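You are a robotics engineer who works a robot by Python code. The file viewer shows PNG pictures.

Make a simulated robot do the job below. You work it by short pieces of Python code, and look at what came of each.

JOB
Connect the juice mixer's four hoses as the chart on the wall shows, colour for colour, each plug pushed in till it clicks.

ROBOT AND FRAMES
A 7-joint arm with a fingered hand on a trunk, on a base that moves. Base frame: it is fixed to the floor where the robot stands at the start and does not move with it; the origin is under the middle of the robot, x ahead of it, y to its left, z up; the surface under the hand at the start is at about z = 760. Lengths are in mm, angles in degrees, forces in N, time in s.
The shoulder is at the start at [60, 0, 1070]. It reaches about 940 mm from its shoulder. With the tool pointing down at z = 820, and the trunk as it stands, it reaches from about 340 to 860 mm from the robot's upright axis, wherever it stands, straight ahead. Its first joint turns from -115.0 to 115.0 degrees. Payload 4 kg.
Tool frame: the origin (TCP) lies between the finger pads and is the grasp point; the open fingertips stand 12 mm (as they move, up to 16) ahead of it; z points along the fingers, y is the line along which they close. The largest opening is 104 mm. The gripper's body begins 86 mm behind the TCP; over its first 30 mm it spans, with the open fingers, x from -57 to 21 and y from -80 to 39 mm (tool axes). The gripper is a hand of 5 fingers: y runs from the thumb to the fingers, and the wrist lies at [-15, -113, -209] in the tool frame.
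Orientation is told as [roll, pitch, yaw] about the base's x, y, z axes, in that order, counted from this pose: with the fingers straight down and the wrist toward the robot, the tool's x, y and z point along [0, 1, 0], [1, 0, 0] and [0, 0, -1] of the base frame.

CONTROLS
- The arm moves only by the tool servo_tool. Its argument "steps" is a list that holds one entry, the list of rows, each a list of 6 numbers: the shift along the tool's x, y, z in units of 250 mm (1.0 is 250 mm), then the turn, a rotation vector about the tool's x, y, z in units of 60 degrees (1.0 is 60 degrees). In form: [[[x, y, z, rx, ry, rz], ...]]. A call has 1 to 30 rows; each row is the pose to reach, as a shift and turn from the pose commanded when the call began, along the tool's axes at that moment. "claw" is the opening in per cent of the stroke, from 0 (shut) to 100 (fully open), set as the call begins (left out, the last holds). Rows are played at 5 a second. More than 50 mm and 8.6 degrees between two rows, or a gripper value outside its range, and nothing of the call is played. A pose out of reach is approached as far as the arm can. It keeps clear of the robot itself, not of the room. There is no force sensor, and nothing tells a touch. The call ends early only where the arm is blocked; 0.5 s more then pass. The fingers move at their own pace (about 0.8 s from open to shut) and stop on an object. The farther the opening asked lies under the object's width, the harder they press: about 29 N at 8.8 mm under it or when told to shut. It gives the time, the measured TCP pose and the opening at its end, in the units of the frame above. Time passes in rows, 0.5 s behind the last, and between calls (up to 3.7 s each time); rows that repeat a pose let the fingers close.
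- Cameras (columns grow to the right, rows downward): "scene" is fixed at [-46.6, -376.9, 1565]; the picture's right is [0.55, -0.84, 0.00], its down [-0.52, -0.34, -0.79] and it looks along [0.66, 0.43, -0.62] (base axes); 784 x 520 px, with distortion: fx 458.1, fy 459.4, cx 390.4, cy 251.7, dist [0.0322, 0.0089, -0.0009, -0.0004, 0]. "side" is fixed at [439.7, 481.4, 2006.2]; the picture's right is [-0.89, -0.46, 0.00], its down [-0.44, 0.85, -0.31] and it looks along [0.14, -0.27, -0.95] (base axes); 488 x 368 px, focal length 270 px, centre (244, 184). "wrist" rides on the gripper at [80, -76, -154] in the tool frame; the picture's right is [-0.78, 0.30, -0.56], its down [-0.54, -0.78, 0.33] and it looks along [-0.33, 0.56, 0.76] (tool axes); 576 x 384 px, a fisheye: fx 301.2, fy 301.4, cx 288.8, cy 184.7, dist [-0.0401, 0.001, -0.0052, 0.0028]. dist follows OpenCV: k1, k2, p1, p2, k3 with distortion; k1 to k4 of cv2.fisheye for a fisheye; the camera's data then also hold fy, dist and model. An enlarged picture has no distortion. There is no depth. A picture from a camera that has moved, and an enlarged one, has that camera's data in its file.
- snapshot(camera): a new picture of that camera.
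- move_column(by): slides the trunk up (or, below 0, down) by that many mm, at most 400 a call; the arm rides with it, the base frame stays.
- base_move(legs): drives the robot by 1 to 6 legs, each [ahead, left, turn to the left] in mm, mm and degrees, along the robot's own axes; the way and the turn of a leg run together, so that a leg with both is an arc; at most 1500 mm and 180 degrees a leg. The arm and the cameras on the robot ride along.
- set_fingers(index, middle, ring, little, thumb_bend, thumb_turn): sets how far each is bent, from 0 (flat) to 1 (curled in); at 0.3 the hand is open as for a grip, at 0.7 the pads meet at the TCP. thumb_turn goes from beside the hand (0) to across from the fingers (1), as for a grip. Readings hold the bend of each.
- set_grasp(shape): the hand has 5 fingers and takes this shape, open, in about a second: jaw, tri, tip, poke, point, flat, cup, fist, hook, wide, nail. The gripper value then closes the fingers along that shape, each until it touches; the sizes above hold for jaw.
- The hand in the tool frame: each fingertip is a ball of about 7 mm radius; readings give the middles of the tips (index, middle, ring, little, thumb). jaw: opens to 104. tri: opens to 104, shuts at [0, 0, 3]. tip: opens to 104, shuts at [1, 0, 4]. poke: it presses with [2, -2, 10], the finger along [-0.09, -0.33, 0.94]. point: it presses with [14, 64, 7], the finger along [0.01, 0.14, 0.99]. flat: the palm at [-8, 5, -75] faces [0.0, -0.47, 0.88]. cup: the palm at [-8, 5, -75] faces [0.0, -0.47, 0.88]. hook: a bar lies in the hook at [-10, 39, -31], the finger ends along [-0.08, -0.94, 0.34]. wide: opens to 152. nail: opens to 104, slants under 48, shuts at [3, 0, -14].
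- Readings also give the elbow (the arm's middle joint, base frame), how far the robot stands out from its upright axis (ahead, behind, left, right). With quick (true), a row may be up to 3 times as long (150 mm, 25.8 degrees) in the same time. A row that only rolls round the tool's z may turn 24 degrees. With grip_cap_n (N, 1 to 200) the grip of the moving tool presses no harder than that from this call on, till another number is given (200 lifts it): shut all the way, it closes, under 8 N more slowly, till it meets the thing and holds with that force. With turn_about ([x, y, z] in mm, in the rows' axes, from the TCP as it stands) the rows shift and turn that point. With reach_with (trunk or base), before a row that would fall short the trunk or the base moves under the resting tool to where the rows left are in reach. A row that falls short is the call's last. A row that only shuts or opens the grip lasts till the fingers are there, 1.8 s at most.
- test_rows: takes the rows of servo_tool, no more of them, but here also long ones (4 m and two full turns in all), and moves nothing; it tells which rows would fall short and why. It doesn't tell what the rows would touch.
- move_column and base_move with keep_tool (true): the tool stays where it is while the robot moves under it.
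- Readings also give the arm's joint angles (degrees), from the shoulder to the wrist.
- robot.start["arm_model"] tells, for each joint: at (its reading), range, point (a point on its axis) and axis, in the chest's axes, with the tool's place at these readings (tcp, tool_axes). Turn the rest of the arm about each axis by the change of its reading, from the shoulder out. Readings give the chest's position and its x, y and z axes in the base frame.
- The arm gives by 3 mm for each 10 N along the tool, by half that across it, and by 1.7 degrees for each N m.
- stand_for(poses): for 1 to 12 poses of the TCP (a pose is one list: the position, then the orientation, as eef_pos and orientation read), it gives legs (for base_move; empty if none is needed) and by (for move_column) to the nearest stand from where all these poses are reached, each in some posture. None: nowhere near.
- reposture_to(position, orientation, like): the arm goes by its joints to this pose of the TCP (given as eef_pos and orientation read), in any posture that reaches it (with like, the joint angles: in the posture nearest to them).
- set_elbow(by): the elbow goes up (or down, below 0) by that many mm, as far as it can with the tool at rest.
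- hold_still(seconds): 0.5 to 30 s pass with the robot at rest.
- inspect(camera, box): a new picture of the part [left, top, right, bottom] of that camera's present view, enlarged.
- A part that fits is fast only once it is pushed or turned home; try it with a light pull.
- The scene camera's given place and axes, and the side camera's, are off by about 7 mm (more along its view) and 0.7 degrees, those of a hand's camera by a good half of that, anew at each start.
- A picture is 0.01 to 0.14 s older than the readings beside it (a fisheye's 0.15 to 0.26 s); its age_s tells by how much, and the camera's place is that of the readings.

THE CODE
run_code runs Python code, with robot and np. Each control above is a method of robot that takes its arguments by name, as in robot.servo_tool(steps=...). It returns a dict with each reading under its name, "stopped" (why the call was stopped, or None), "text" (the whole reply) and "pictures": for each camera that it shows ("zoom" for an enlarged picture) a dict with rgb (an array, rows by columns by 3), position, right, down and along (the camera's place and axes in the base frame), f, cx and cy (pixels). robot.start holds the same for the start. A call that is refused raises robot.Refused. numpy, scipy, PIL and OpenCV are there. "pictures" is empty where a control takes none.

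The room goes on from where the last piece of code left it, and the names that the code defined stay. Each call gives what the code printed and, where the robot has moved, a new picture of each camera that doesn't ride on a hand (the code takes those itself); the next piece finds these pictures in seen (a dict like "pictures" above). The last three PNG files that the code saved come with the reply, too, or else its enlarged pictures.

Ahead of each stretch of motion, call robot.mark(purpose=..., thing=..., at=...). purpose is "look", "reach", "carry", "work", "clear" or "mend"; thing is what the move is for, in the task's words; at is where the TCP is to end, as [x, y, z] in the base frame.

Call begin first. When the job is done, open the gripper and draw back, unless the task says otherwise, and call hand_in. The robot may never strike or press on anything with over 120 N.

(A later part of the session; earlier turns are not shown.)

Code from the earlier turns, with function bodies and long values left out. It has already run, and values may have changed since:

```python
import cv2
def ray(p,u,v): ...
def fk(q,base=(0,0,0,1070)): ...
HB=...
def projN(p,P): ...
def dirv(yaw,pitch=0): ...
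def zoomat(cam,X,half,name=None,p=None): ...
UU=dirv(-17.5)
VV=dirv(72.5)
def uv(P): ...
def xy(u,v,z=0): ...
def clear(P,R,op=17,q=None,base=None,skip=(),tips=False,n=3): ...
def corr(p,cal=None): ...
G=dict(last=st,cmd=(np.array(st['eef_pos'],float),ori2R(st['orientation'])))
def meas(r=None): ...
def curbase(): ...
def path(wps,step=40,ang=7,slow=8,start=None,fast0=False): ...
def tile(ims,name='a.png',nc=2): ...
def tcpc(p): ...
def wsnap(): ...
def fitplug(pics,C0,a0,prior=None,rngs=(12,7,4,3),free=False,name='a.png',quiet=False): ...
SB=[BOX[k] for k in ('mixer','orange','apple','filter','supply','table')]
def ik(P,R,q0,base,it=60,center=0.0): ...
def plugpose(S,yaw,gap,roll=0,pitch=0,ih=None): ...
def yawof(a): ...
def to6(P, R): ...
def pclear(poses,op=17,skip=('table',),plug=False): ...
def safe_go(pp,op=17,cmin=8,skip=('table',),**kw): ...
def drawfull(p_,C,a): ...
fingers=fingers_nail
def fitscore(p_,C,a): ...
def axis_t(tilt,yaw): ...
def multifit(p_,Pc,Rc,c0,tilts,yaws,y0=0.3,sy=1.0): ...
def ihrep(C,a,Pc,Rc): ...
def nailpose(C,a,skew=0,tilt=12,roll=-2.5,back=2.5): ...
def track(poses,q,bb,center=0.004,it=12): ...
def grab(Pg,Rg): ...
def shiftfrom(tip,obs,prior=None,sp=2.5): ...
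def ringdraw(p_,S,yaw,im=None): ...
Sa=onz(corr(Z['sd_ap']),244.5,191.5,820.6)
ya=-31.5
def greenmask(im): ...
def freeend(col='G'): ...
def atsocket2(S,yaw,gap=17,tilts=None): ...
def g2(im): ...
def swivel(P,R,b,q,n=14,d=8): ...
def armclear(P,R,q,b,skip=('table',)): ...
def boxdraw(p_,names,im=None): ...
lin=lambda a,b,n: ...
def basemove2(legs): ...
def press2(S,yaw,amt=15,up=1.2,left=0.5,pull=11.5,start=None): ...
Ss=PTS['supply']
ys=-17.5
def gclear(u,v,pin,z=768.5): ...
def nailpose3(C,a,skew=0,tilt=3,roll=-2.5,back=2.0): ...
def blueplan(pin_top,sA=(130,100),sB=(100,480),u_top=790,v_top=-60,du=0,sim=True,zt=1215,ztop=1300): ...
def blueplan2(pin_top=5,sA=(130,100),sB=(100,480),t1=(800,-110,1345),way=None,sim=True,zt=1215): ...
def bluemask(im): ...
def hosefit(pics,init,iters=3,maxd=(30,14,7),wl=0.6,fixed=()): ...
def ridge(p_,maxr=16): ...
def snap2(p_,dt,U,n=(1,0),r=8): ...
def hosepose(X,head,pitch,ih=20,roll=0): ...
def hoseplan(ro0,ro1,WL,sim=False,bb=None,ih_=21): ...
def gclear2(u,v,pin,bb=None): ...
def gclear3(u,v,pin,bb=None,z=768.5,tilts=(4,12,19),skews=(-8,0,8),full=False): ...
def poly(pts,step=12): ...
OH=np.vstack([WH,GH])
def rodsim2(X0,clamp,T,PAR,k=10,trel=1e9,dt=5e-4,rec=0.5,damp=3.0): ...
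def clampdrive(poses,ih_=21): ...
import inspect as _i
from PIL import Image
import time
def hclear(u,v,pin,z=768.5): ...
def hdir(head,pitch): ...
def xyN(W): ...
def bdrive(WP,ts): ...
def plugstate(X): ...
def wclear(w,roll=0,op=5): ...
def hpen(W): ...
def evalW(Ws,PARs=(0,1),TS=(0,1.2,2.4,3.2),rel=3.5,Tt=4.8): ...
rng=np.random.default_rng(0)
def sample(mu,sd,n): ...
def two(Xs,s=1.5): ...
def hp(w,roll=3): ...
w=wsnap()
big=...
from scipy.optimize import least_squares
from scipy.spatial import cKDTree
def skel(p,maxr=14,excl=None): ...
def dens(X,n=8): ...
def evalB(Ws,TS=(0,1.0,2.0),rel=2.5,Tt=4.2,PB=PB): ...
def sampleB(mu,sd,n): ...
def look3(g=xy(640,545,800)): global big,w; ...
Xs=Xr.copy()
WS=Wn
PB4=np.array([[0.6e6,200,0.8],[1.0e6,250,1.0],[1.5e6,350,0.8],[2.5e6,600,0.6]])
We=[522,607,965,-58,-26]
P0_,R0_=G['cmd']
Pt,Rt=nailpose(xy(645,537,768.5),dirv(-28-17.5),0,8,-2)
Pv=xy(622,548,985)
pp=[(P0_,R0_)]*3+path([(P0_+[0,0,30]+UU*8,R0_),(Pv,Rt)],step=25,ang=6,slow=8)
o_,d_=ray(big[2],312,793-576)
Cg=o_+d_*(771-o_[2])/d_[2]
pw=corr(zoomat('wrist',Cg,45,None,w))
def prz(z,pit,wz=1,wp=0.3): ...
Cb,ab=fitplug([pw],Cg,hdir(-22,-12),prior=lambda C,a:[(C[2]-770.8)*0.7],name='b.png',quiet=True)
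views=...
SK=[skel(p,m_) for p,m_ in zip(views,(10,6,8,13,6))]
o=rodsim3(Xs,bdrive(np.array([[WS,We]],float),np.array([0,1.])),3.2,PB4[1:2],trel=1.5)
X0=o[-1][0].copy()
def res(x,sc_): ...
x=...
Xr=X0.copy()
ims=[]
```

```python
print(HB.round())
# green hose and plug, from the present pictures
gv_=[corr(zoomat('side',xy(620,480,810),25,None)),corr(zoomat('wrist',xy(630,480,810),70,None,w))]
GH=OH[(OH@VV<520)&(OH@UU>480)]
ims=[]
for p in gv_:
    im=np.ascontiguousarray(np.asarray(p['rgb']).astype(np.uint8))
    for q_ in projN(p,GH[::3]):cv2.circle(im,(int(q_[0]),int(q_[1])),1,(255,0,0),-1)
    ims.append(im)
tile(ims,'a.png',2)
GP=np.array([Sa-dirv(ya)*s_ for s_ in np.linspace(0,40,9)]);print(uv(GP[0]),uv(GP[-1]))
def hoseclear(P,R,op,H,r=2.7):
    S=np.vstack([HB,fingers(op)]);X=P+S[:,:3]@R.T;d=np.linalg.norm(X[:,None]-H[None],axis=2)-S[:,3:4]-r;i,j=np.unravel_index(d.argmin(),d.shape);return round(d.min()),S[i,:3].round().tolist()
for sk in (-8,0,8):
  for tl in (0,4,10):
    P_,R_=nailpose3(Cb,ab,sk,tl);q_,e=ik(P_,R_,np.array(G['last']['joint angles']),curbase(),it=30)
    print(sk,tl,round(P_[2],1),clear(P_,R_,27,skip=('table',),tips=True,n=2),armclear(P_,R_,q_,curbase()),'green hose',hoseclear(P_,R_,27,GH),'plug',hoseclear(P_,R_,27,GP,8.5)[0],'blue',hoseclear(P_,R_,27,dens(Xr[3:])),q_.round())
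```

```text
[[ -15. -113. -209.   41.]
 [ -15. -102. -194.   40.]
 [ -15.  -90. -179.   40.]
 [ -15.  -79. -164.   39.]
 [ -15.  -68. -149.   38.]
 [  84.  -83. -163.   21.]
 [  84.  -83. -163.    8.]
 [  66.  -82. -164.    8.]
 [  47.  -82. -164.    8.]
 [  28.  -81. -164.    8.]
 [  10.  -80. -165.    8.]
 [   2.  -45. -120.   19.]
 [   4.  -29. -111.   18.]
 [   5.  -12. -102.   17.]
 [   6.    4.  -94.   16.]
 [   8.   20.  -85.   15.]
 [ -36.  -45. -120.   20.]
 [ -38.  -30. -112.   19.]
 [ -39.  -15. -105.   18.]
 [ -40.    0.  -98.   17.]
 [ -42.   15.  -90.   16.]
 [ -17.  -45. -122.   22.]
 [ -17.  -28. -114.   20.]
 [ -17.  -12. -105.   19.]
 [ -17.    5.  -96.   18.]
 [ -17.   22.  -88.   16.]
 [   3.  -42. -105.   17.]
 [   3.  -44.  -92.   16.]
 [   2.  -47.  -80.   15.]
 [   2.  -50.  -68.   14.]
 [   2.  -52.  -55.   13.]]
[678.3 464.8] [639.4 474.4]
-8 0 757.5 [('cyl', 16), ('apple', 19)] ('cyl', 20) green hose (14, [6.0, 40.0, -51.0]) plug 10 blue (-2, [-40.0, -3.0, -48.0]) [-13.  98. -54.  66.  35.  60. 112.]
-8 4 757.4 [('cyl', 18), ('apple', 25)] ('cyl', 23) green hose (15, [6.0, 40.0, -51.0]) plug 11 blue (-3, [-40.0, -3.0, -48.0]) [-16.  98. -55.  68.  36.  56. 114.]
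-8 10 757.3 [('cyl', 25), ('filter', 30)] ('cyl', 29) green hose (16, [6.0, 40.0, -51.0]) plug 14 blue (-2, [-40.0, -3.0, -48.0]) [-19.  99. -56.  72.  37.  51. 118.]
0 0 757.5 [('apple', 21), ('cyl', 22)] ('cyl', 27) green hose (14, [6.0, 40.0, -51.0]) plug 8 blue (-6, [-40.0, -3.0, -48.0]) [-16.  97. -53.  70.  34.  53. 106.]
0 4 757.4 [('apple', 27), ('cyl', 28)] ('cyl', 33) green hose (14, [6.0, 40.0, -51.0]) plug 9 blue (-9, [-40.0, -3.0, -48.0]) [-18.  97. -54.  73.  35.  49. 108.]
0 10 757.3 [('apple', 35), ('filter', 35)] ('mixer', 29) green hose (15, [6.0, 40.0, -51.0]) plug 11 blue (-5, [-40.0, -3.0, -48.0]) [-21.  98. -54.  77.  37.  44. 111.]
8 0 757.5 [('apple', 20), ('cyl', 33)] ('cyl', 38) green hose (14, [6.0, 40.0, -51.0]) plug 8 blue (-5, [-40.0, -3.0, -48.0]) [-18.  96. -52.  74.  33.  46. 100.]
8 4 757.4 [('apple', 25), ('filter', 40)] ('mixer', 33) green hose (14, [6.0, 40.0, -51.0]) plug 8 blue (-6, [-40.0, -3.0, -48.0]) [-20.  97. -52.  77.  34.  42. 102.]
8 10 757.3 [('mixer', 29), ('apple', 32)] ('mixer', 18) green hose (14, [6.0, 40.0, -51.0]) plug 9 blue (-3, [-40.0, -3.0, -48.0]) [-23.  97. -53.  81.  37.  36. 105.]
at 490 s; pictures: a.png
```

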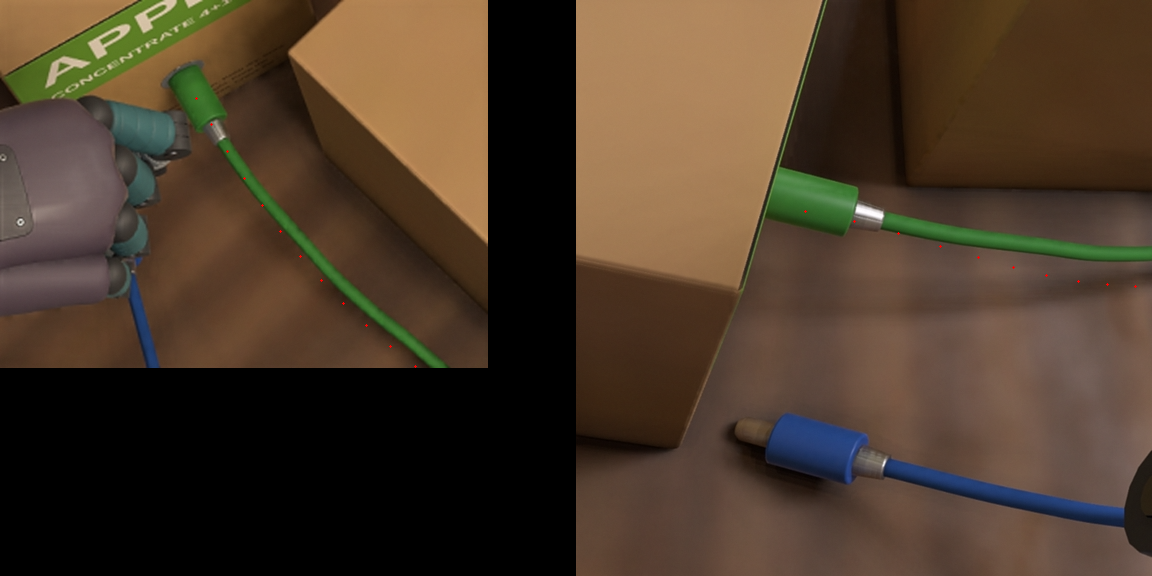

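```python
print(G['ih']);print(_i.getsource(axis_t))
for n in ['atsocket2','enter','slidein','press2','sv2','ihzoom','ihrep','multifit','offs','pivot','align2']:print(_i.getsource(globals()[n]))
qS=np.array([0,80,-50,80,30,50,100.])
for t_ in (0,6,12,18,24):
    ih=(np.array([4,1.5,-13.]),axis_t(t_,0))
    for ro in (-5,3,10):
        out=[]
        for gap in (26,0,-14):
            P_,R_=plugpose(Ss,ys,gap,ro,2.5,ih);q_,e=ik(P_,R_,qS,curbase(),it=40)
            out.append((clear(P_,R_,17,skip=('table',),n=2),armclear(P_,R_,q_,curbase())))
        print(t_,ro,out,q_.round(),round(e))
```

```text
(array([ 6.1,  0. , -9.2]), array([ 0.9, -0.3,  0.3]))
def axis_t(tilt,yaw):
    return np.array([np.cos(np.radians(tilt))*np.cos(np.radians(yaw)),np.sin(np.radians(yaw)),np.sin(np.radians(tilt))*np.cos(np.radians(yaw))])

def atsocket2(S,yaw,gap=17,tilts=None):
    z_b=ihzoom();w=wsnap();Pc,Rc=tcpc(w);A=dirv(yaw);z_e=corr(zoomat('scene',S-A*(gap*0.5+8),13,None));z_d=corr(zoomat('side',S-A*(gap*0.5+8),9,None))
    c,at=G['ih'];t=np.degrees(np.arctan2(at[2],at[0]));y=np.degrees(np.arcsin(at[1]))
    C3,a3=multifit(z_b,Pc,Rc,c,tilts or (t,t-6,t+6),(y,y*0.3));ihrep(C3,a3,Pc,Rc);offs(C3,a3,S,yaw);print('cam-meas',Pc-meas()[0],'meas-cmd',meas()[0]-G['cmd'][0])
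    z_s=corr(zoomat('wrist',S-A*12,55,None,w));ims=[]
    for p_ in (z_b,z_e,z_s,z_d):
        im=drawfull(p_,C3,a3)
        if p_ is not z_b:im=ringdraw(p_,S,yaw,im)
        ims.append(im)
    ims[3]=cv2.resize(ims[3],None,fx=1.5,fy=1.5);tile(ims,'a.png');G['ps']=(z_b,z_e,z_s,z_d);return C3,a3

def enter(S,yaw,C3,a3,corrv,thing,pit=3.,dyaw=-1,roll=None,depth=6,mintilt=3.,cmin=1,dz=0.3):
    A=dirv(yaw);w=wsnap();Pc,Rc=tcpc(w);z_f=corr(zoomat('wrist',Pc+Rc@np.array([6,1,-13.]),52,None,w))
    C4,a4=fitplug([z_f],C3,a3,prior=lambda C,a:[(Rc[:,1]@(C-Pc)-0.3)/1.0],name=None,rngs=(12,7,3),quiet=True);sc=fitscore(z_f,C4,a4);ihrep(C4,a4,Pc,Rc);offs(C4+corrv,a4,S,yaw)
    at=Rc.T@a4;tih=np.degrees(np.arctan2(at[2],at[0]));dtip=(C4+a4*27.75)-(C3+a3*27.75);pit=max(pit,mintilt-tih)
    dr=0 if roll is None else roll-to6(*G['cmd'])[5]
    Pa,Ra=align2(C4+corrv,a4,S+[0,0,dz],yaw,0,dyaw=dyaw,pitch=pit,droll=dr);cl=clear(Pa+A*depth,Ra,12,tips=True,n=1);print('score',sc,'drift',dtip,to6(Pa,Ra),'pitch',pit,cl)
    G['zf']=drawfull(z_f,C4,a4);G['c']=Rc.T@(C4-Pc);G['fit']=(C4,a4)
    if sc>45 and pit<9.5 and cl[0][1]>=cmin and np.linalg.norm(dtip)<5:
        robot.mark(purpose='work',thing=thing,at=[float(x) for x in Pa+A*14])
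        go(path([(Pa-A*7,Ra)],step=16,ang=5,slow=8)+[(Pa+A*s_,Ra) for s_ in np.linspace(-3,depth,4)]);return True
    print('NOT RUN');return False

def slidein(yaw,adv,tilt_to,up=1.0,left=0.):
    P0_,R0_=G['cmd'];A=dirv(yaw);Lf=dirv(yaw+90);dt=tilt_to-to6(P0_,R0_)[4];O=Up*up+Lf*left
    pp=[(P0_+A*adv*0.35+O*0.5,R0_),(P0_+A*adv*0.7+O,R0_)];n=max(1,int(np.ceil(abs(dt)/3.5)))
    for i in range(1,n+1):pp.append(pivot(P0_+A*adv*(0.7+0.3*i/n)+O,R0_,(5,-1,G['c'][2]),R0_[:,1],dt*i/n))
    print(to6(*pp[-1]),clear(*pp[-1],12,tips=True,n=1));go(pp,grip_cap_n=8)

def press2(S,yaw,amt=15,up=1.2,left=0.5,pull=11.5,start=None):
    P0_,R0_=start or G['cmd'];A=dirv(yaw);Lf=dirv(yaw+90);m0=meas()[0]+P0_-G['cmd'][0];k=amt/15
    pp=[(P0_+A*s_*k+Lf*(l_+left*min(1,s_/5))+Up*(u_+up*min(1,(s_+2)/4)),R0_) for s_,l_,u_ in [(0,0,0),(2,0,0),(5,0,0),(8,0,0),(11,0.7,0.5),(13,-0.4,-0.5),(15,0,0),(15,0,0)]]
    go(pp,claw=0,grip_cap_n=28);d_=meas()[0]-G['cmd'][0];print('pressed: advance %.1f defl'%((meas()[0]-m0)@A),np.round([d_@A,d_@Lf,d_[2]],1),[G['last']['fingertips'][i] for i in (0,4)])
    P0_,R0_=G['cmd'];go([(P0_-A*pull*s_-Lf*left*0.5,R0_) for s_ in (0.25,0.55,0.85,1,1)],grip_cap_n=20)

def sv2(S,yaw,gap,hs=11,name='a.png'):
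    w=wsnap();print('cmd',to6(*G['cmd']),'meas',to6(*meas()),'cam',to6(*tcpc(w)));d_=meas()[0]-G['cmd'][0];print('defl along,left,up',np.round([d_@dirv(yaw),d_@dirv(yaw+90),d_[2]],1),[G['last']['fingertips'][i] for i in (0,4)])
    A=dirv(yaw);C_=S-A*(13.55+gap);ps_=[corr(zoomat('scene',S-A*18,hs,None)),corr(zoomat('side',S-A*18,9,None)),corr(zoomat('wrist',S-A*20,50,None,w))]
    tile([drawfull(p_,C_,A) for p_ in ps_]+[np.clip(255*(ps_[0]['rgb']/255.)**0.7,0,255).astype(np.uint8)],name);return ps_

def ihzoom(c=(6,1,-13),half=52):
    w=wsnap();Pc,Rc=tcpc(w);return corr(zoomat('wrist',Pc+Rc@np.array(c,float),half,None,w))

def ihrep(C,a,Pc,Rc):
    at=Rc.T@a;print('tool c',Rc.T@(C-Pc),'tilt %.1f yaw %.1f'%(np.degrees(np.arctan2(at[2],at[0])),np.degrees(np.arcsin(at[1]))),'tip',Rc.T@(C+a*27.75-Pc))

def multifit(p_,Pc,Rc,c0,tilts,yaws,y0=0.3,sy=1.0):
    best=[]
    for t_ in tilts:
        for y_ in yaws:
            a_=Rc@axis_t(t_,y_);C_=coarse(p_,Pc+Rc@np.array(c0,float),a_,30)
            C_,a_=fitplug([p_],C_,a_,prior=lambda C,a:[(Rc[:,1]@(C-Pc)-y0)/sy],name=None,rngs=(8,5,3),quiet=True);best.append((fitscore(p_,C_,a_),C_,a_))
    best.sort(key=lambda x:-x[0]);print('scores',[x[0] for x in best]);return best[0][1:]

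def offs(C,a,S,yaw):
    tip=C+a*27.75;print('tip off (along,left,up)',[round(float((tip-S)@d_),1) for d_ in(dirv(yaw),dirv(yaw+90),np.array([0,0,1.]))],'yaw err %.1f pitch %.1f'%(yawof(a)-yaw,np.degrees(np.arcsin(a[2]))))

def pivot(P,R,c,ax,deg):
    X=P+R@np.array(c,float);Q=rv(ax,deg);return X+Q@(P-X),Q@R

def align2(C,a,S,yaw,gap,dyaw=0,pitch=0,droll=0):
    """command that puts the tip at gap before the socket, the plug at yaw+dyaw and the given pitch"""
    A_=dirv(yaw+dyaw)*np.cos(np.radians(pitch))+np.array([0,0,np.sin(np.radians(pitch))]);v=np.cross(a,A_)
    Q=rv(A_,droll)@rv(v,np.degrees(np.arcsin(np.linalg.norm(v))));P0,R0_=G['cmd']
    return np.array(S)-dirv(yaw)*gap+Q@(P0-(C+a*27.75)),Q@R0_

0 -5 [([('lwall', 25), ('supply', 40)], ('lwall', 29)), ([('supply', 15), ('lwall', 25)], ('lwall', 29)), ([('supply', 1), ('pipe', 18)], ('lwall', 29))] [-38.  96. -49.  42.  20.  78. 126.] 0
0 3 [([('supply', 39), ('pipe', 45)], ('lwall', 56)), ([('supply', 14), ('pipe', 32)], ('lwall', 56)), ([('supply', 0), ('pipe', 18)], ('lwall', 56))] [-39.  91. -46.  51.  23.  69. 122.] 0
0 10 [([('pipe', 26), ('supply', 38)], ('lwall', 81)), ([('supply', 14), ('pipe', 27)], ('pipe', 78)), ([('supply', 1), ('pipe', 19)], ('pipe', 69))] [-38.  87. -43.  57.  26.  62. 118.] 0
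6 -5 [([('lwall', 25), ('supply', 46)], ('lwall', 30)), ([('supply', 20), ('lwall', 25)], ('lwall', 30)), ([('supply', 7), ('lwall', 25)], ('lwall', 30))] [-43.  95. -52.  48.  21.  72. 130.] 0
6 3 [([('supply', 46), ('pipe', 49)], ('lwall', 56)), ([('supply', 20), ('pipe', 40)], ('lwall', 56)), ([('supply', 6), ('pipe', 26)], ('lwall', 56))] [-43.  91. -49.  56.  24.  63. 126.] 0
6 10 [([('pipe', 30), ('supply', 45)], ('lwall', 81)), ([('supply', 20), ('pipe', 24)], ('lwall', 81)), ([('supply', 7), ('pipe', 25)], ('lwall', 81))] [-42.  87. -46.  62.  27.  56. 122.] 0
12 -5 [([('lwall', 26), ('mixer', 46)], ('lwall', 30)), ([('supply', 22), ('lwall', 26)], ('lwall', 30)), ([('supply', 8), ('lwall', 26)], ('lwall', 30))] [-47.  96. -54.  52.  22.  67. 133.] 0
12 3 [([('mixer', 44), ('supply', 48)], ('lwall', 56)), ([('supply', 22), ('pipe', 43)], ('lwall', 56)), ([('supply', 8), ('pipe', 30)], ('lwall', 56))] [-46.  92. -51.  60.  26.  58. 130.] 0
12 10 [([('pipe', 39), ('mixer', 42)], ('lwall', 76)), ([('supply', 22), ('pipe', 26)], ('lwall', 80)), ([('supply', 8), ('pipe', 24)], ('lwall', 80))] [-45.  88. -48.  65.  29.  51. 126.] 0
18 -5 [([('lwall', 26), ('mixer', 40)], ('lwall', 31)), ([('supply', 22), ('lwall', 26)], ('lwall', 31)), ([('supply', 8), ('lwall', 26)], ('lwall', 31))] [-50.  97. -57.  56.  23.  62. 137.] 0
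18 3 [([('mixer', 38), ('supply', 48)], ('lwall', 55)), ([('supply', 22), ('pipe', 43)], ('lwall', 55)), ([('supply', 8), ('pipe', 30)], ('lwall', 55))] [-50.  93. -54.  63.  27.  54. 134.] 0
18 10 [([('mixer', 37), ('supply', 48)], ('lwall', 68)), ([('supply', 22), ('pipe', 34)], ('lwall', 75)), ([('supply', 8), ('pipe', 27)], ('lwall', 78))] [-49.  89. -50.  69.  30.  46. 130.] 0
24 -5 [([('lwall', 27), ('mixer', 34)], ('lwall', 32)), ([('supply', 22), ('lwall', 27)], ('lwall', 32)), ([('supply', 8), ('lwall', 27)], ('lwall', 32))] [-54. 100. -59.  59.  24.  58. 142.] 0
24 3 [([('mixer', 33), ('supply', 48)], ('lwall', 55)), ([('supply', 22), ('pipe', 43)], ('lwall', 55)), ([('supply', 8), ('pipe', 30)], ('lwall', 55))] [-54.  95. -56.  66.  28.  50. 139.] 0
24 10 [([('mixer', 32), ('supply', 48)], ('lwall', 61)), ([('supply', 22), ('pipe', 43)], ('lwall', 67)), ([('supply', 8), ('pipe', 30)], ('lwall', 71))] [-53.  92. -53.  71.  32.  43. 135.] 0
at 490 s; pictures: none, as the robot has not moved
```

```python
Pg,Rg=nailpose3(Cb,ab,-2,7);Lp=dirv(yawof(ab)+90)
pp=path([(Pg+[0,0,110]+Lp*7,Rg),(Pg+[0,0,31]+Lp*2,Rg)],step=32,ang=6,slow=6)
print(pclear(pp,op=27).round(),[hoseclear(p,R,27,GP[:6],8.5)[0] for p,R in pp],[hoseclear(p,R,27,dens(Xr[3:]))[0] for p,R in pp])
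robot.mark(purpose='reach',thing='blue hose plug',at=[float(x) for x in Pg])
safe_go(pp,op=27)
w=wsnap();pw=corr(zoomat('wrist',Cb,55,None,w))
Cw,aw=fitplug([pw],Cb,ab,prior=lambda C,a:[(C[2]-770.6)*0.7],name='b.png',quiet=True);Pc,Rc=tcpc(w)
print(uv(Cw),Cw[2],yawof(aw)+17.5,np.degrees(np.arcsin(aw[2])),'tool',Rc.T@(Cw-Pc),'meas-cmd',meas()[0]-G['cmd'][0],'cam-meas',Pc-meas()[0])
tile([np.asarray(p['rgb']).astype(np.uint8) for p in (w,corr(zoomat('side',Cb+[0,0,40],25,None)))],'a.png',2)
```

```text
[80. 61. 44. 34. 25. 25. 26. 28. 28.] [162, 140, 112, 85, 59, 36, 24, 19, 17] [95, 91, 89, 84, 71, 49, 31, 19, 13]
 9 rows; end q [-20.  94. -56.  77.  36.  49. 109.] err 0 margin 57 jump 3 ('cyl', 23, 4)
t 493.4 pos [783.4, 315.6, 788.4] ori [7.0, -2.6, -131.3] w 29.5 q [-20.7, 94.4, -55.1, 77.8, 35.9, 48.8, 109.1] base [291.9, 554.3, 0.0] 1217.0 stopped None
[654.2 535.3] 770.9229211511835 -23.652829222450364 -14.735454264500259 tool [ 0.1  2.  17.3] meas-cmd [-1.2  0.2  0.1] cam-meas [ 1.7  1.8 -0.5]
at 493 s; pictures: scene, side, b.png, a.png
```

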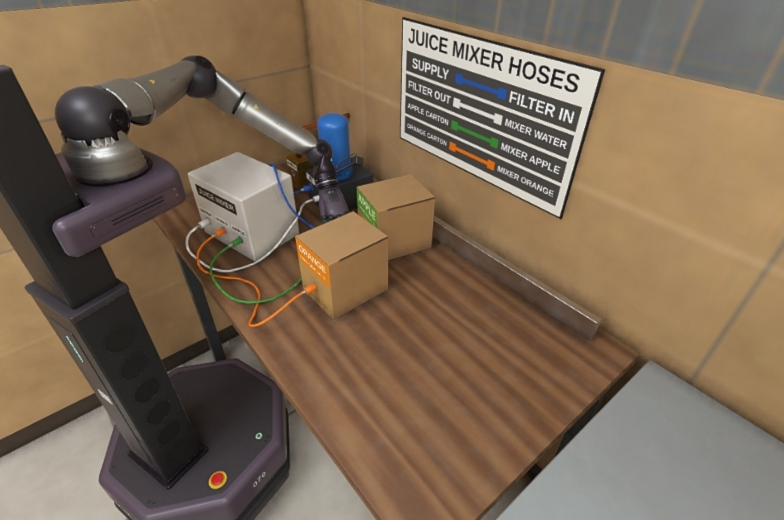

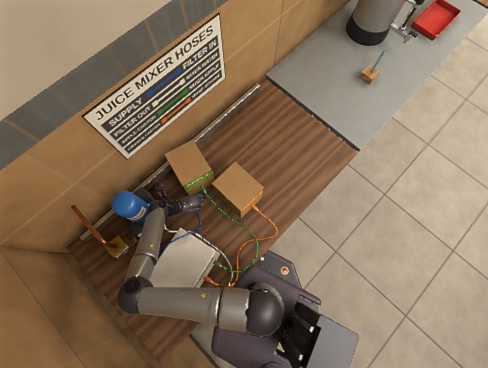

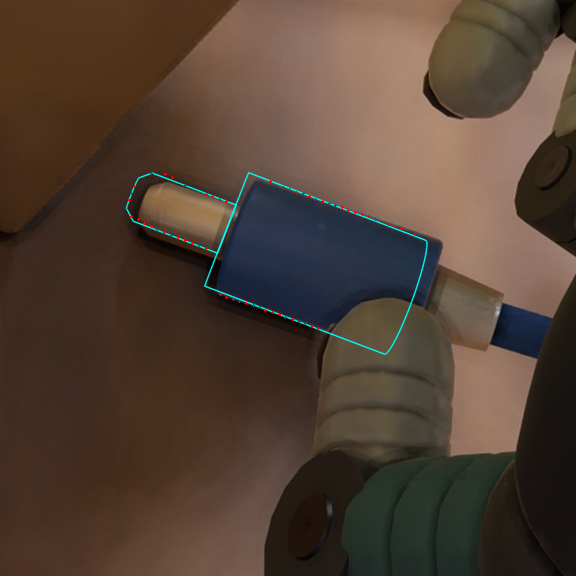

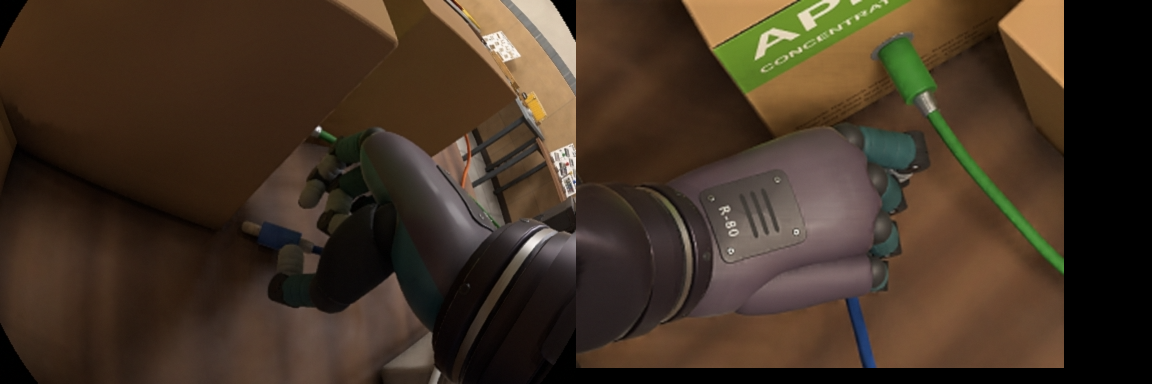

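```python
res_=[]
for back in (1.5,2.5,3.5):
  for z0 in (770,772):
    o_=pw['position'];C0=Cw-aw*back;C0=o_+(C0-o_)*(z0-o_[2])/(C0[2]-o_[2])
    C_,a_=fitplug([pw],C0,hdir(-22.5,-11),prior=lambda C,a:[(C[2]-771)*0.3],name=None,rngs=(6,4,3),quiet=True);res_.append((fitscore(pw,C_,a_),C_,a_))
    print(res_[-1][0],uv(C_),round(C_[2],1),round(yawof(a_)+17.5,1),round(np.degrees(np.arcsin(a_[2])),1))
_,Cw,aw=max(res_,key=lambda r:r[0])
im=drawfull(pw,Cw,aw);Image.fromarray(np.clip(255*(np.asarray(im)/255.)**0.6,0,255).astype(np.uint8)).resize((1000,1000),Image.LANCZOS).save('b.png')
```

```text
69 [652.6 535.8] 771.1 -19.3 -10.3
80 [652.6 535.8] 771.2 -18.7 -10.2
65 [652.9 536.2] 772.1 -20.9 -13.6
72 [652.9 536.1] 772.0 -17.9 -8.0
53 [652.  537.1] 773.5 -21.7 -12.9
51 [652.1 537.1] 773.6 -21.7 -12.8
at 493 s; pictures: b.png
```

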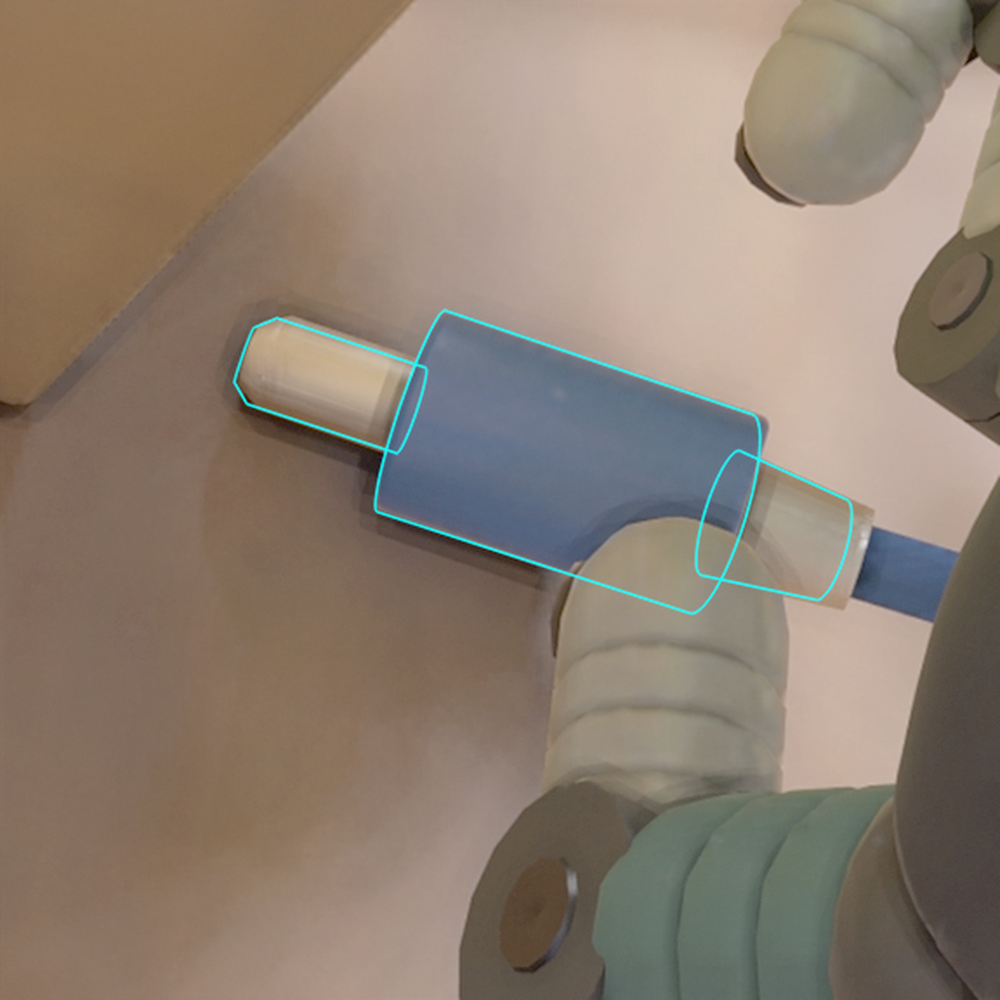

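```python
aw=hdir(-20.5,-11);Cw=Cw-aw*0.3
Pt,Rg=nailpose3(Cw,aw,-1,7,back=2.3);Pg=G['cmd'][0]+(Pt-Pc);print(Pt,Pg,G['cmd'][0]);Pg[2]=756.7
ok=grab(Pg,Rg);print(ok,G['last']['gripper_width'])
w=wsnap();Pc,Rc=tcpc(w)
C3,a3=multifit(G['za'],Pc,Rc,(5,1,-13),(8,13,19),(-6,0,6));ihrep(C3,a3,Pc,Rc)
br=lambda im,g=0.7:np.clip(255*(np.asarray(im)/255.)**g,0,255).astype(np.uint8)
tile([br(drawfull(G['za'],C3,a3)),br(G['za']['rgb'])],'a.png',2)
```

```text
[781.8 317.2 758.1] [781.4 315.3 758.5] [784.6 315.4 788.3]
t 494.6 pos [781.3, 316.2, 757.0] ori [7.0, -2.3, -129.1] w 29.5 q [-20.2, 97.5, -53.4, 76.4, 36.5, 45.2, 109.2] base [291.9, 554.3, 0.0] 1217.0 stopped None
down [650.1 536.5 757.  -21.6   7.   -2.3]
t 496.7 pos [781.5, 316.3, 756.8] ori [7.0, -2.3, -129.0] w 10.2 q [-20.2, 97.5, -53.4, 76.4, 36.5, 45.2, 109.2] base [291.9, 554.3, 0.0] 1217.0 stopped None
shut [650.2 536.7 756.8 -21.5   7.   -2.3] [[3.2, 10.7, -13.8], [3.6, -14.7, -15.2]]
True 10.2
scores [np.int64(82), np.int64(73), np.int64(69), np.int64(68), np.int64(67), np.int64(67), np.int64(47), np.int64(41), np.int64(39)]
tool c [  6.2   1.6 -13.8] tilt 13.0 yaw -1.0 tip [33.3  1.1 -7.6]
at 497 s; pictures: scene, side, a.png
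```

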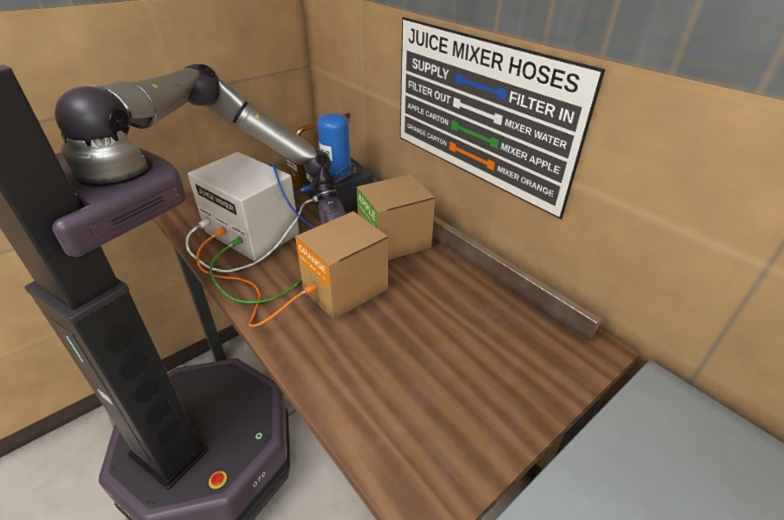

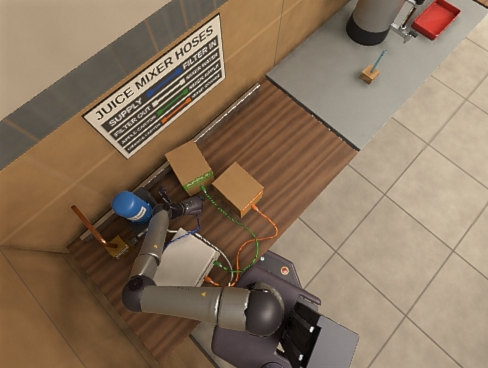

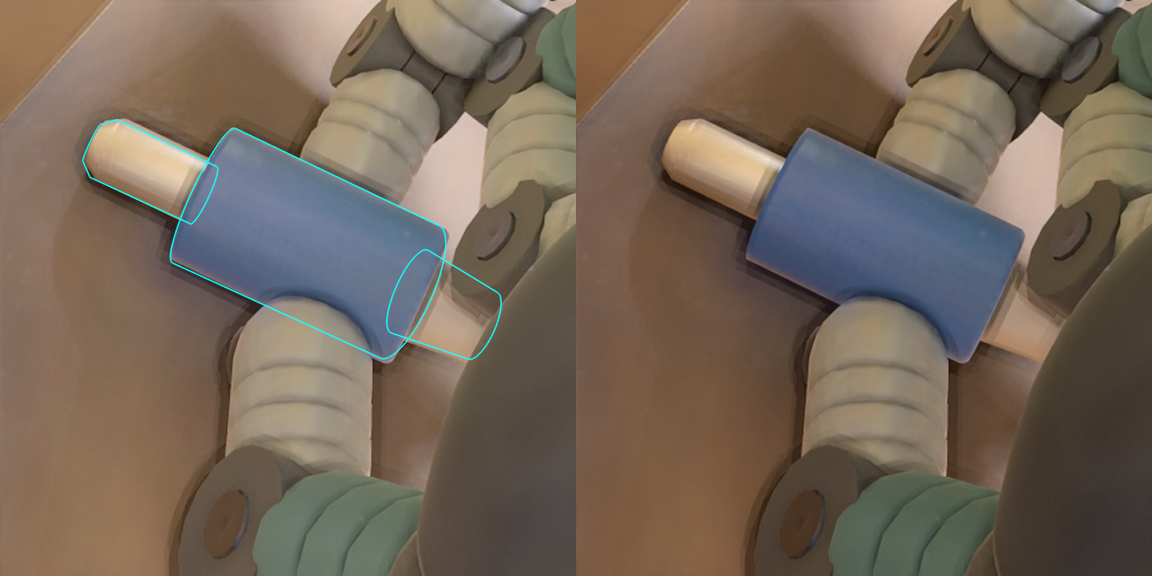

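```python
G['ih']=(Rc.T@(C3-Pc),Rc.T@a3)
Xs=Xr.copy()
for it in range(300):
    e=np.diff(Xs,axis=0);L=np.linalg.norm(e,axis=1,keepdims=True);c_=(L-25)*e/L*0.4;Xs[:-2]+=c_[:-1];Xs[1:-2]-=c_[:-2]
st=[664,531,769,-22,-7];en=[689-26-15,893,820.6,0,3]
cands={'low':[st,[655,540,900,-20,0],[635,590,1010,-15,0],[630,750,1025,0,0],[635,890,990,0,0],[646,893,890,0,3],en],
'high':[st,[655,540,900,-20,10],[620,600,1080,-25,20],[620,750,1130,-10,25],[625,880,1060,0,12],[646,893,900,0,3],en],
'lowdown':[st,[655,540,900,-20,-10],[635,590,1010,-15,-10],[630,750,1025,0,-10],[635,890,990,0,-10],[646,893,890,0,-10],en],
'left':[st,[655,540,900,-20,0],[635,590,1020,-15,0],[630,750,1050,0,5],[640,920,1000,15,0],[646,905,890,10,0],en],
'leftneg':[st,[655,540,900,-20,0],[635,590,1020,-15,0],[630,750,1050,-10,5],[630,900,1000,-20,0],[646,900,890,-15,0],en],
'back':[st,[645,540,900,-20,0],[590,590,1030,-15,0],[570,750,1060,0,5],[590,900,1020,0,5],[630,900,900,0,3],en]}
Ws=np.array(list(cands.values()),float);TSx=np.array([0,1.2,2.2,3.3,4.4,5.4,6.4])
PB3=PB4[1:];n=len(Ws)
o=rodsim3(Xs,bdrive(np.repeat(Ws,3,0),TSx),7.5,np.tile(PB3,(n,1)),k=0,rec=0.25)
def moment(X,PAR):
    e=np.diff(X,axis=-2);c=e[...,1,:]-e[...,0,:];a=-e[...,0,:]/25;lf=np.cross([0,0,1],a);lf/=np.linalg.norm(lf,axis=-1,keepdims=True);up=np.cross(a,lf)
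    k=PAR[:,0]*4/625/1e3;return (c*lf).sum(-1)*k,(c*up).sum(-1)*k
Ml,Mu=moment(o,np.tile(PB3,(n,1)))
for i,k in enumerate(cands):
    print(k)
    for j in (1,):print('  lat',Ml[::2,i*3+j].round().astype(int).tolist(),'\n  up ',Mu[::2,i*3+j].round().astype(int).tolist())
    print('  end',Ml[-1,i*3:i*3+3].round(),Mu[-1,i*3:i*3+3].round())
def two(Xs,s=1.3):
    im=np.full((700,1500,3),255,np.uint8)
    px=lambda P:np.stack([(1050-np.asarray(P)@VV)*s,(820-np.asarray(P)@UU)*s],-1).astype(np.int32)
    sx=lambda P:np.stack([780+(np.asarray(P)@UU-300)*s,(1230-np.asarray(P)[...,2])*s],-1).astype(np.int32)
    for c,R,h in SB[:-1]:
        Q=np.array([c+R@(h*[i,j,0]) for i,j in [(1,1),(1,-1),(-1,-1),(-1,1)]]);cv2.polylines(im[:,:750],[px(Q)],True,(0,0,0),1)
    cv2.line(im,(780,int(470*s)),(1500,int(470*s)),(0,0,0),1);cv2.line(im,(850,int(269*s)),(1080,int(269*s)),(0,0,0),1)
    for X,col in zip(Xs,[(255,0,0),(255,140,0),(0,0,255),(220,0,220),(0,180,180),(150,100,0),(0,0,0),(120,120,120)]):
        for f_ in (px,sx):
            cv2.polylines(im,[f_(X)],False,col,1,cv2.LINE_AA);cv2.line(im,tuple(f_(X[0])),tuple(f_(X[1]*1.5-X[0]*0.5)),col,4)
    return im
Image.fromarray(np.vstack([two(o[[0,5,9,13,18,22,30],1]),two(o[-1,1::3])])).save('a.png')
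```

```text
low
  lat [13, -9, -13, -22, -35, -32, -8, 10, 4, 7, 4, 0, -5, -10, -10, -10] 
  up  [80, -9, -21, -28, -7, 8, 13, -9, -11, -12, -3, 13, 46, 94, 94, 94]
  end [-10. -10.  10.] [ 80.  94. -10.]
high
  lat [13, -8, -12, -18, -33, -24, -10, -3, 1, 7, 5, 1, -4, 4, 3, 3] 
  up  [80, -4, -17, -30, 0, 7, 10, 7, -1, -6, -4, 8, 38, 20, 19, 19]
  end [-7.  3. -1.] [70. 19. 53.]
lowdown
  lat [13, -11, -16, -27, -32, -26, -11, 7, 4, 6, 5, 3, -1, 0, 1, 1] 
  up  [80, -11, -23, -24, -1, 9, 10, -4, -10, -11, -10, 0, 24, 26, 26, 26]
  end [-10.   1.   3.] [83. 26. 18.]
left
  lat [13, -9, -13, -22, -34, -28, -12, 7, 7, 9, 8, 5, -1, -10, -10, -10] 
  up  [80, -9, -20, -28, -5, 9, 12, 0, -7, -11, -4, 9, 45, 93, 93, 93]
  end [-10. -10.   9.] [82. 93. 16.]
leftneg
  lat [13, -9, -13, -22, -34, -28, -11, 4, 1, 0, -3, -5, -7, -5, -5, -5] 
  up  [80, -9, -20, -28, -5, 9, 10, -5, -11, -10, -6, 3, 19, 55, 55, 55]
  end [-8. -5. 10.] [ 56.  55. -10.]
back
  lat [13, -9, -13, -24, -29, -17, -7, -1, -2, -1, 0, 1, -5, -10, -10, -10] 
  up  [80, -9, -21, -28, 5, 6, 0, -8, -10, -10, -2, 6, 35, 94, 94, 94]
  end [-168.  -10.   -1.] [179.  94.  55.]
at 497 s; pictures: a.png
```

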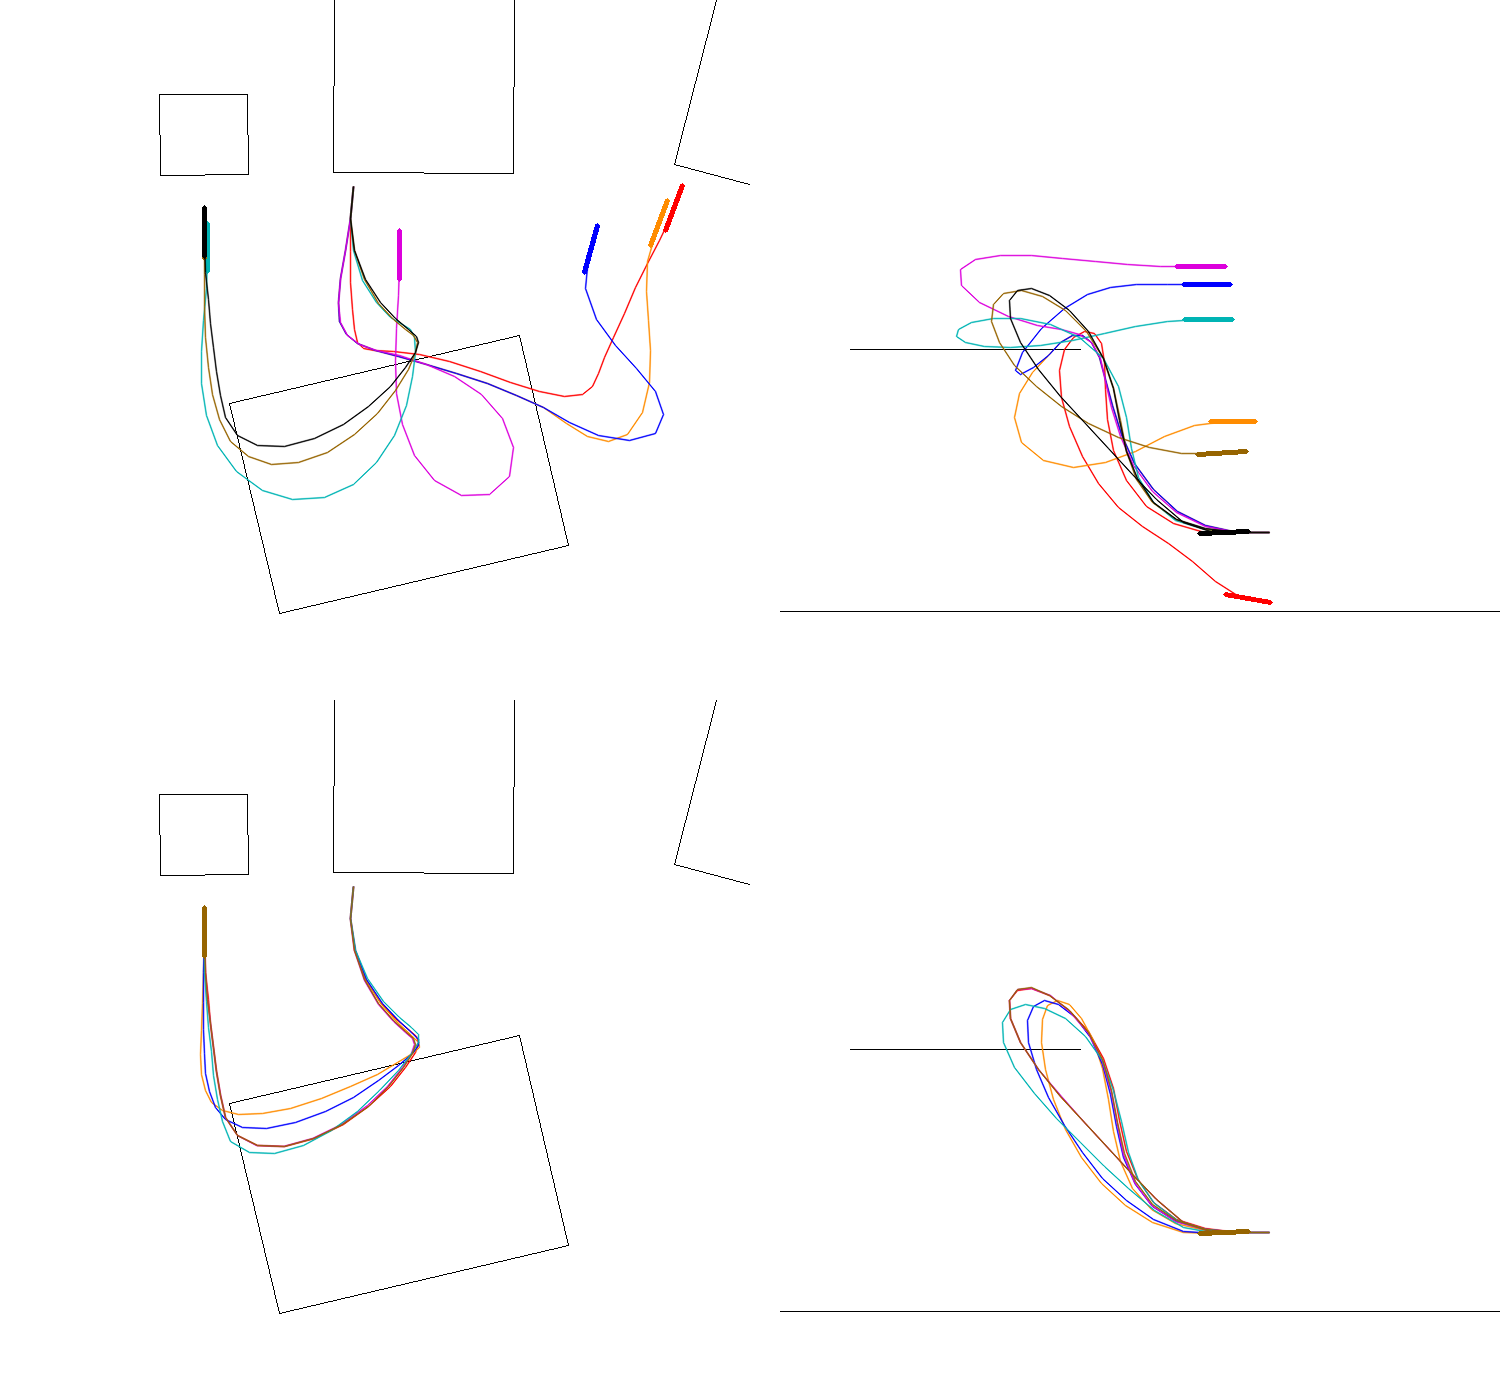

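```python
def plugW(w,roll=0):
    a=hdir(w[3],w[4]);tip=xy(*w[:3])+a*(27.75-12.5)
    return plugpose(tip,w[3]-17.5,0,roll,w[4])
print(to6(*plugW(st,-2.3)),to6(*G['cmd']),to6(*plugW(en,4)),to6(*plugpose(Ss,ys,26,4,3)))
mu=np.array([[652,540,900,-15,0],[632,565,1040,0,5],[630,730,1080,5,10],[635,900,1020,0,0],[650,900,890,0,-8]],float)
sd=np.array([[8,8,0,10,8],[18,20,25,15,12],[20,25,35,15,12],[18,25,30,14,12],[6,18,15,10,10]],float)
def okW(W):
    ps_=[plugW(W[i]+(W[i+1]-W[i])*s_,3) for i in range(len(W)-1) for s_ in (0.33,0.66,1)]
    return pclear(ps_[:-1],plug=True).min()>=18
t0=time.time()
for it in range(2):
    Ws=[]
    while len(Ws)<26:
        W=np.vstack([st,mu+sd*rng.standard_normal(mu.shape)*(len(Ws)>0),en])
        if okW(W):Ws.append(W)
        elif not len(Ws):print('mean not ok');Ws.append(W)
    Ws=np.array(Ws);n=len(Ws);PP=np.tile(PB3,(n,1))
    o=rodsim3(Xs,bdrive(np.repeat(Ws,3,0),TSx),7.0,PP,k=0,rec=0.25);Ml,Mu=moment(o,PP)
    c1=np.sqrt((Ml[2:16]**2+0.3*Mu[2:16]**2).mean(0)).reshape(n,3).mean(1);c2=np.sqrt((Ml[16:]**2+0.3*Mu[16:]**2).mean(0)).reshape(n,3).mean(1)
    i1=np.argsort(c1);i2=np.argsort(c2);print('it',it,time.time()-t0,c1[0].round(1),c2[0].round(1))
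    for i in i1[:5]:print('A',Ws[i,1:4].round().astype(int).tolist(),c1[i].round(1),c2[i].round(1))
    for i in i2[:6]:print('B',Ws[i,3:6].round().astype(int).tolist(),c2[i].round(1),Ml[-1,i*3:i*3+3].round(),Mu[-1,i*3:i*3+3].round())
    mu=np.vstack([Ws[i1[:6],1:3].mean(0),(Ws[i1[:6],3:4].mean(0)+Ws[i2[:6],3:4].mean(0))/2,Ws[i2[:6],4:6].mean(0)]);sd*=0.8
print(mu.round())
```

```text
[648.5 538.5 756.1 -23.    6.   -2.4] [650.4 535.7 756.7 -21.5   7.   -2.5] [633.3 895.7 805.1  -1.   15.9   4.1] [633.2 895.9 804.5  -1.   15.9   4.1]
it 0 61.594961166381836 21.8 19.0
A [[654, 537, 900, -7, -15], [672, 571, 1004, 10, -8], [631, 741, 1124, 19, 9]] 15.5 19.2
A [[652, 549, 900, -16, -2], [637, 543, 1083, 6, 2], [616, 709, 1101, -5, 3]] 15.6 15.7
A [[625, 534, 900, -1, -11], [646, 566, 1041, -16, -20], [590, 725, 1059, 17, 21]] 16.0 63.7
A [[644, 535, 900, -7, -5], [631, 589, 1071, -31, -7], [592, 729, 1130, 3, 6]] 16.2 23.8
A [[657, 549, 900, 3, -15], [653, 536, 1061, -5, -2], [654, 747, 1051, 22, -2]] 17.1 17.5
B [[619, 726, 1125, 0, 4], [649, 877, 1017, -15, -7], [647, 930, 886, -19, -25]] 9.7 [-3.  3.  6.] [39. 20. 25.]
B [[612, 719, 1112, -5, 17], [622, 903, 1024, -29, -12], [646, 930, 881, -14, -27]] 10.2 [-5.  3.  6.] [43. 22. 22.]
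B [[599, 735, 1113, -5, 15], [621, 897, 981, -4, -19], [651, 909, 875, -4, 4]] 13.1 [-4. -4.  7.] [41. 48. 23.]
B [[640, 756, 1068, 14, 1], [649, 877, 984, -12, 18], [652, 898, 888, -9, -8]] 14.1 [-4. -5.  2.] [41. 53. 45.]
B [[617, 762, 1066, -13, 9], [613, 896, 975, -1, -5], [644, 892, 912, -17, -19]] 15.4 [-8. -6.  0.] [57. 56. 45.]
B [[625, 761, 1122, 10, 12], [640, 879, 1030, -5, 8], [642, 924, 847, 2, -19]] 15.6 [-7. -3.  6.] [72. 42. 27.]
it 1 110.72856879234314 16.4 12.2
A [[640, 540, 900, 0, -3], [634, 573, 1074, 28, 3], [623, 755, 1107, 9, -1]] 12.1 10.0
A [[645, 542, 900, -5, -13], [672, 565, 1030, 18, 0], [630, 759, 1115, -3, -3]] 13.7 16.8
A [[639, 543, 900, -20, -2], [654, 566, 1048, 27, -11], [591, 747, 1145, 11, 1]] 14.3 10.4
A [[646, 549, 900, -18, -1], [657, 566, 1058, 18, -10], [602, 767, 1100, 6, 5]] 14.6 12.8
A [[647, 546, 900, -9, -17], [624, 586, 1075, 7, -18], [639, 746, 1158, 18, 27]] 15.3 11.2
B [[606, 743, 1103, -11, 20], [654, 897, 998, -22, -8], [651, 920, 882, -14, -26]] 9.8 [-5.  6.  6.] [45. 11. 22.]
B [[623, 755, 1107, 9, -1], [626, 863, 984, -9, -12], [649, 918, 867, -9, -20]] 10.0 [-5.  5.  6.] [44. 13. 26.]
B [[632, 725, 1091, -3, 4], [634, 872, 985, -6, 2], [652, 914, 867, -14, -14]] 10.0 [-4.  2.  7.] [39. 18. 24.]
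B [[591, 747, 1145, 11, 1], [631, 904, 1000, 4, -9], [652, 922, 893, -11, -16]] 10.4 [-4.  2.  6.] [44. 22. 27.]
B [[635, 719, 1132, 20, 4], [634, 889, 979, -29, 1], [645, 918, 897, -16, -19]] 10.6 [-6.  1.  9.] [50. 26. 10.]
B [[597, 740, 1097, -7, 12], [632, 898, 972, -1, 8], [659, 923, 887, -4, -25]] 11.1 [-4. -3.  7.] [40. 38. 25.]
[[ 644.  544.  900.   -9.   -7.]
 [ 653.  571. 1057.   16.   -5.]
 [ 613.  744. 1118.    5.    5.]
 [ 635.  887.  987.  -11.   -3.]
 [ 651.  919.  882.  -11.  -20.]]
at 497 s; pictures: none, as the robot has not moved
```

```python
P0_,R0_=G['cmd']
wps=[(P0_+[0,0,20]+Lp*2,R0_),(P0_+[0,0,70]+Lp*7,R0_),plugW([644,545,905,-8,-6],-1),plugW([642,568,1062,18,-3],2),plugW([618,748,1108,6,4],4),plugW([634,875,1000,-9,-4],6)]
pa=path(wps,step=36,ang=6,slow=14)
pb=path([plugW([650,916,882,-11,-18],5),plugW([648,897,832,-2,-3],4),plugpose(Ss,ys,26,4,2.5)],step=26,ang=5,slow=6,start=pa[-1])
q0=np.array(G['last']['joint angles']);Q,em,mm,jump,dm=track(pa+pb,q0,curbase())
for (p,R),q_ in list(zip(pa+pb,Q))[::2]:
    print(to6(p,R).round(),q_.round(),clear(p,R,17,skip=('table',),n=2),armclear(p,R,q_,curbase()),'elbow',uv(fk(q_,curbase())[2][3]).round(),hoseclear(p,R,12,GP[:6],8.5)[0])
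print(len(pa),len(pb),em,mm,jump, uv(np.array(G['last']['elbow'])),G['last']['elbow'])
```

```text
[651. 537. 774. -21.   7.  -2.] [-21.  96. -54.  77.  36.  46. 108.] [('apple', 33), ('cyl', 34)] ('cyl', 39) elbow [442. 848.] 21
[652. 543. 836. -20.   7.  -2.] [-23.  88. -57.  84.  34.  47. 103.] [('apple', 33), ('cyl', 34)] ('cyl', 39) elbow [433. 863.] 44
[627. 549. 897.  -8.   7.  -1.] [-29.  77. -57. 100.  32.  35.  89.] [('mixer', 51), ('cyl', 55)] ('cyl', 94) elbow [404. 879.] 97
[626. 555. 967.   2.   8.   0.] [-31.  64. -60. 108.  28.  29.  78.] [('apple', 76), ('mixer', 79)] ('cyl', 153) elbow [375. 870.] 160
[ 626.  561. 1034.   13.    9.    2.] [-34.  50. -63. 113.  23.  25.  66.] [('mixer', 110), ('apple', 126)] ('lwall', 190) elbow [337. 844.] 224
[ 620.  605. 1070.   13.   12.    2.] [-45.  48. -70. 114.  22.  30.  71.] [('cyl', 125), ('mixer', 126)] ('lwall', 172) elbow [289. 862.] 273
[ 611.  673. 1085.    9.   14.    3.] [-57.  51. -76. 112.  23.  39.  82.] [('cyl', 113), ('mixer', 138)] ('lwall', 137) elbow [240. 897.] 318
[ 604.  743. 1092.    5.   17.    4.] [-66.  56. -78. 108.  25.  49.  94.] [('cyl', 113), ('mixer', 146)] ('lwall', 113) elbow [202. 921.] 364
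[ 605.  808. 1069.   -1.   14.    5.] [-65.  62. -74.  96.  27.  62. 104.] [('cyl', 113), ('mixer', 132)] ('lwall', 94) elbow [211. 940.] 394
[ 612.  855. 1021.   -7.   11.    6.] [-60.  69. -69.  85.  31.  70. 113.] [('mixer', 92), ('lwall', 96)] ('lwall', 81) elbow [238. 953.] 400
[618. 880. 987. -10.   9.   6.] [-57.  74. -66.  78.  34.  74. 118.] [('mixer', 70), ('lwall', 70)] ('lwall', 75) elbow [258. 957.] 403
[622. 895. 960. -10.   6.   6.] [-54.  77. -63.  72.  35.  77. 119.] [('lwall', 56), ('mixer', 61)] ('lwall', 61) elbow [277. 956.] 404
[628. 914. 916. -11.   1.   5.] [-48.  82. -59.  62.  37.  81. 120.] [('lwall', 40), ('mixer', 58)] ('lwall', 44) elbow [311. 949.] 405
[631. 921. 869. -11.  -4.   5.] [-43.  88. -56.  52.  38.  85. 121.] [('lwall', 34), ('supply', 47)] ('lwall', 39) elbow [342. 937.] 400
[631. 909. 837.  -6.   4.   5.] [-49.  90. -57.  61.  38.  72. 122.] [('lwall', 41), ('supply', 47)] ('lwall', 45) elbow [308. 954.] 383
[632. 899. 814.  -2.  11.   4.] [-54.  93. -58.  67.  39.  62. 123.] [('mixer', 46), ('supply', 48)] ('lwall', 54) elbow [280. 965.] 371
[633. 896. 805.  -1.  15.   4.] [-56.  95. -59.  69.  40.  57. 125.] [('mixer', 41), ('supply', 49)] ('lwall', 58) elbow [266. 968.] 367
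21 12 3.581018034285054e-06 30.214695496235592 8.731974044029258 [447.2 843.4] [680.1, 669.9, 1172.6]
at 497 s; pictures: none, as the robot has not moved
```

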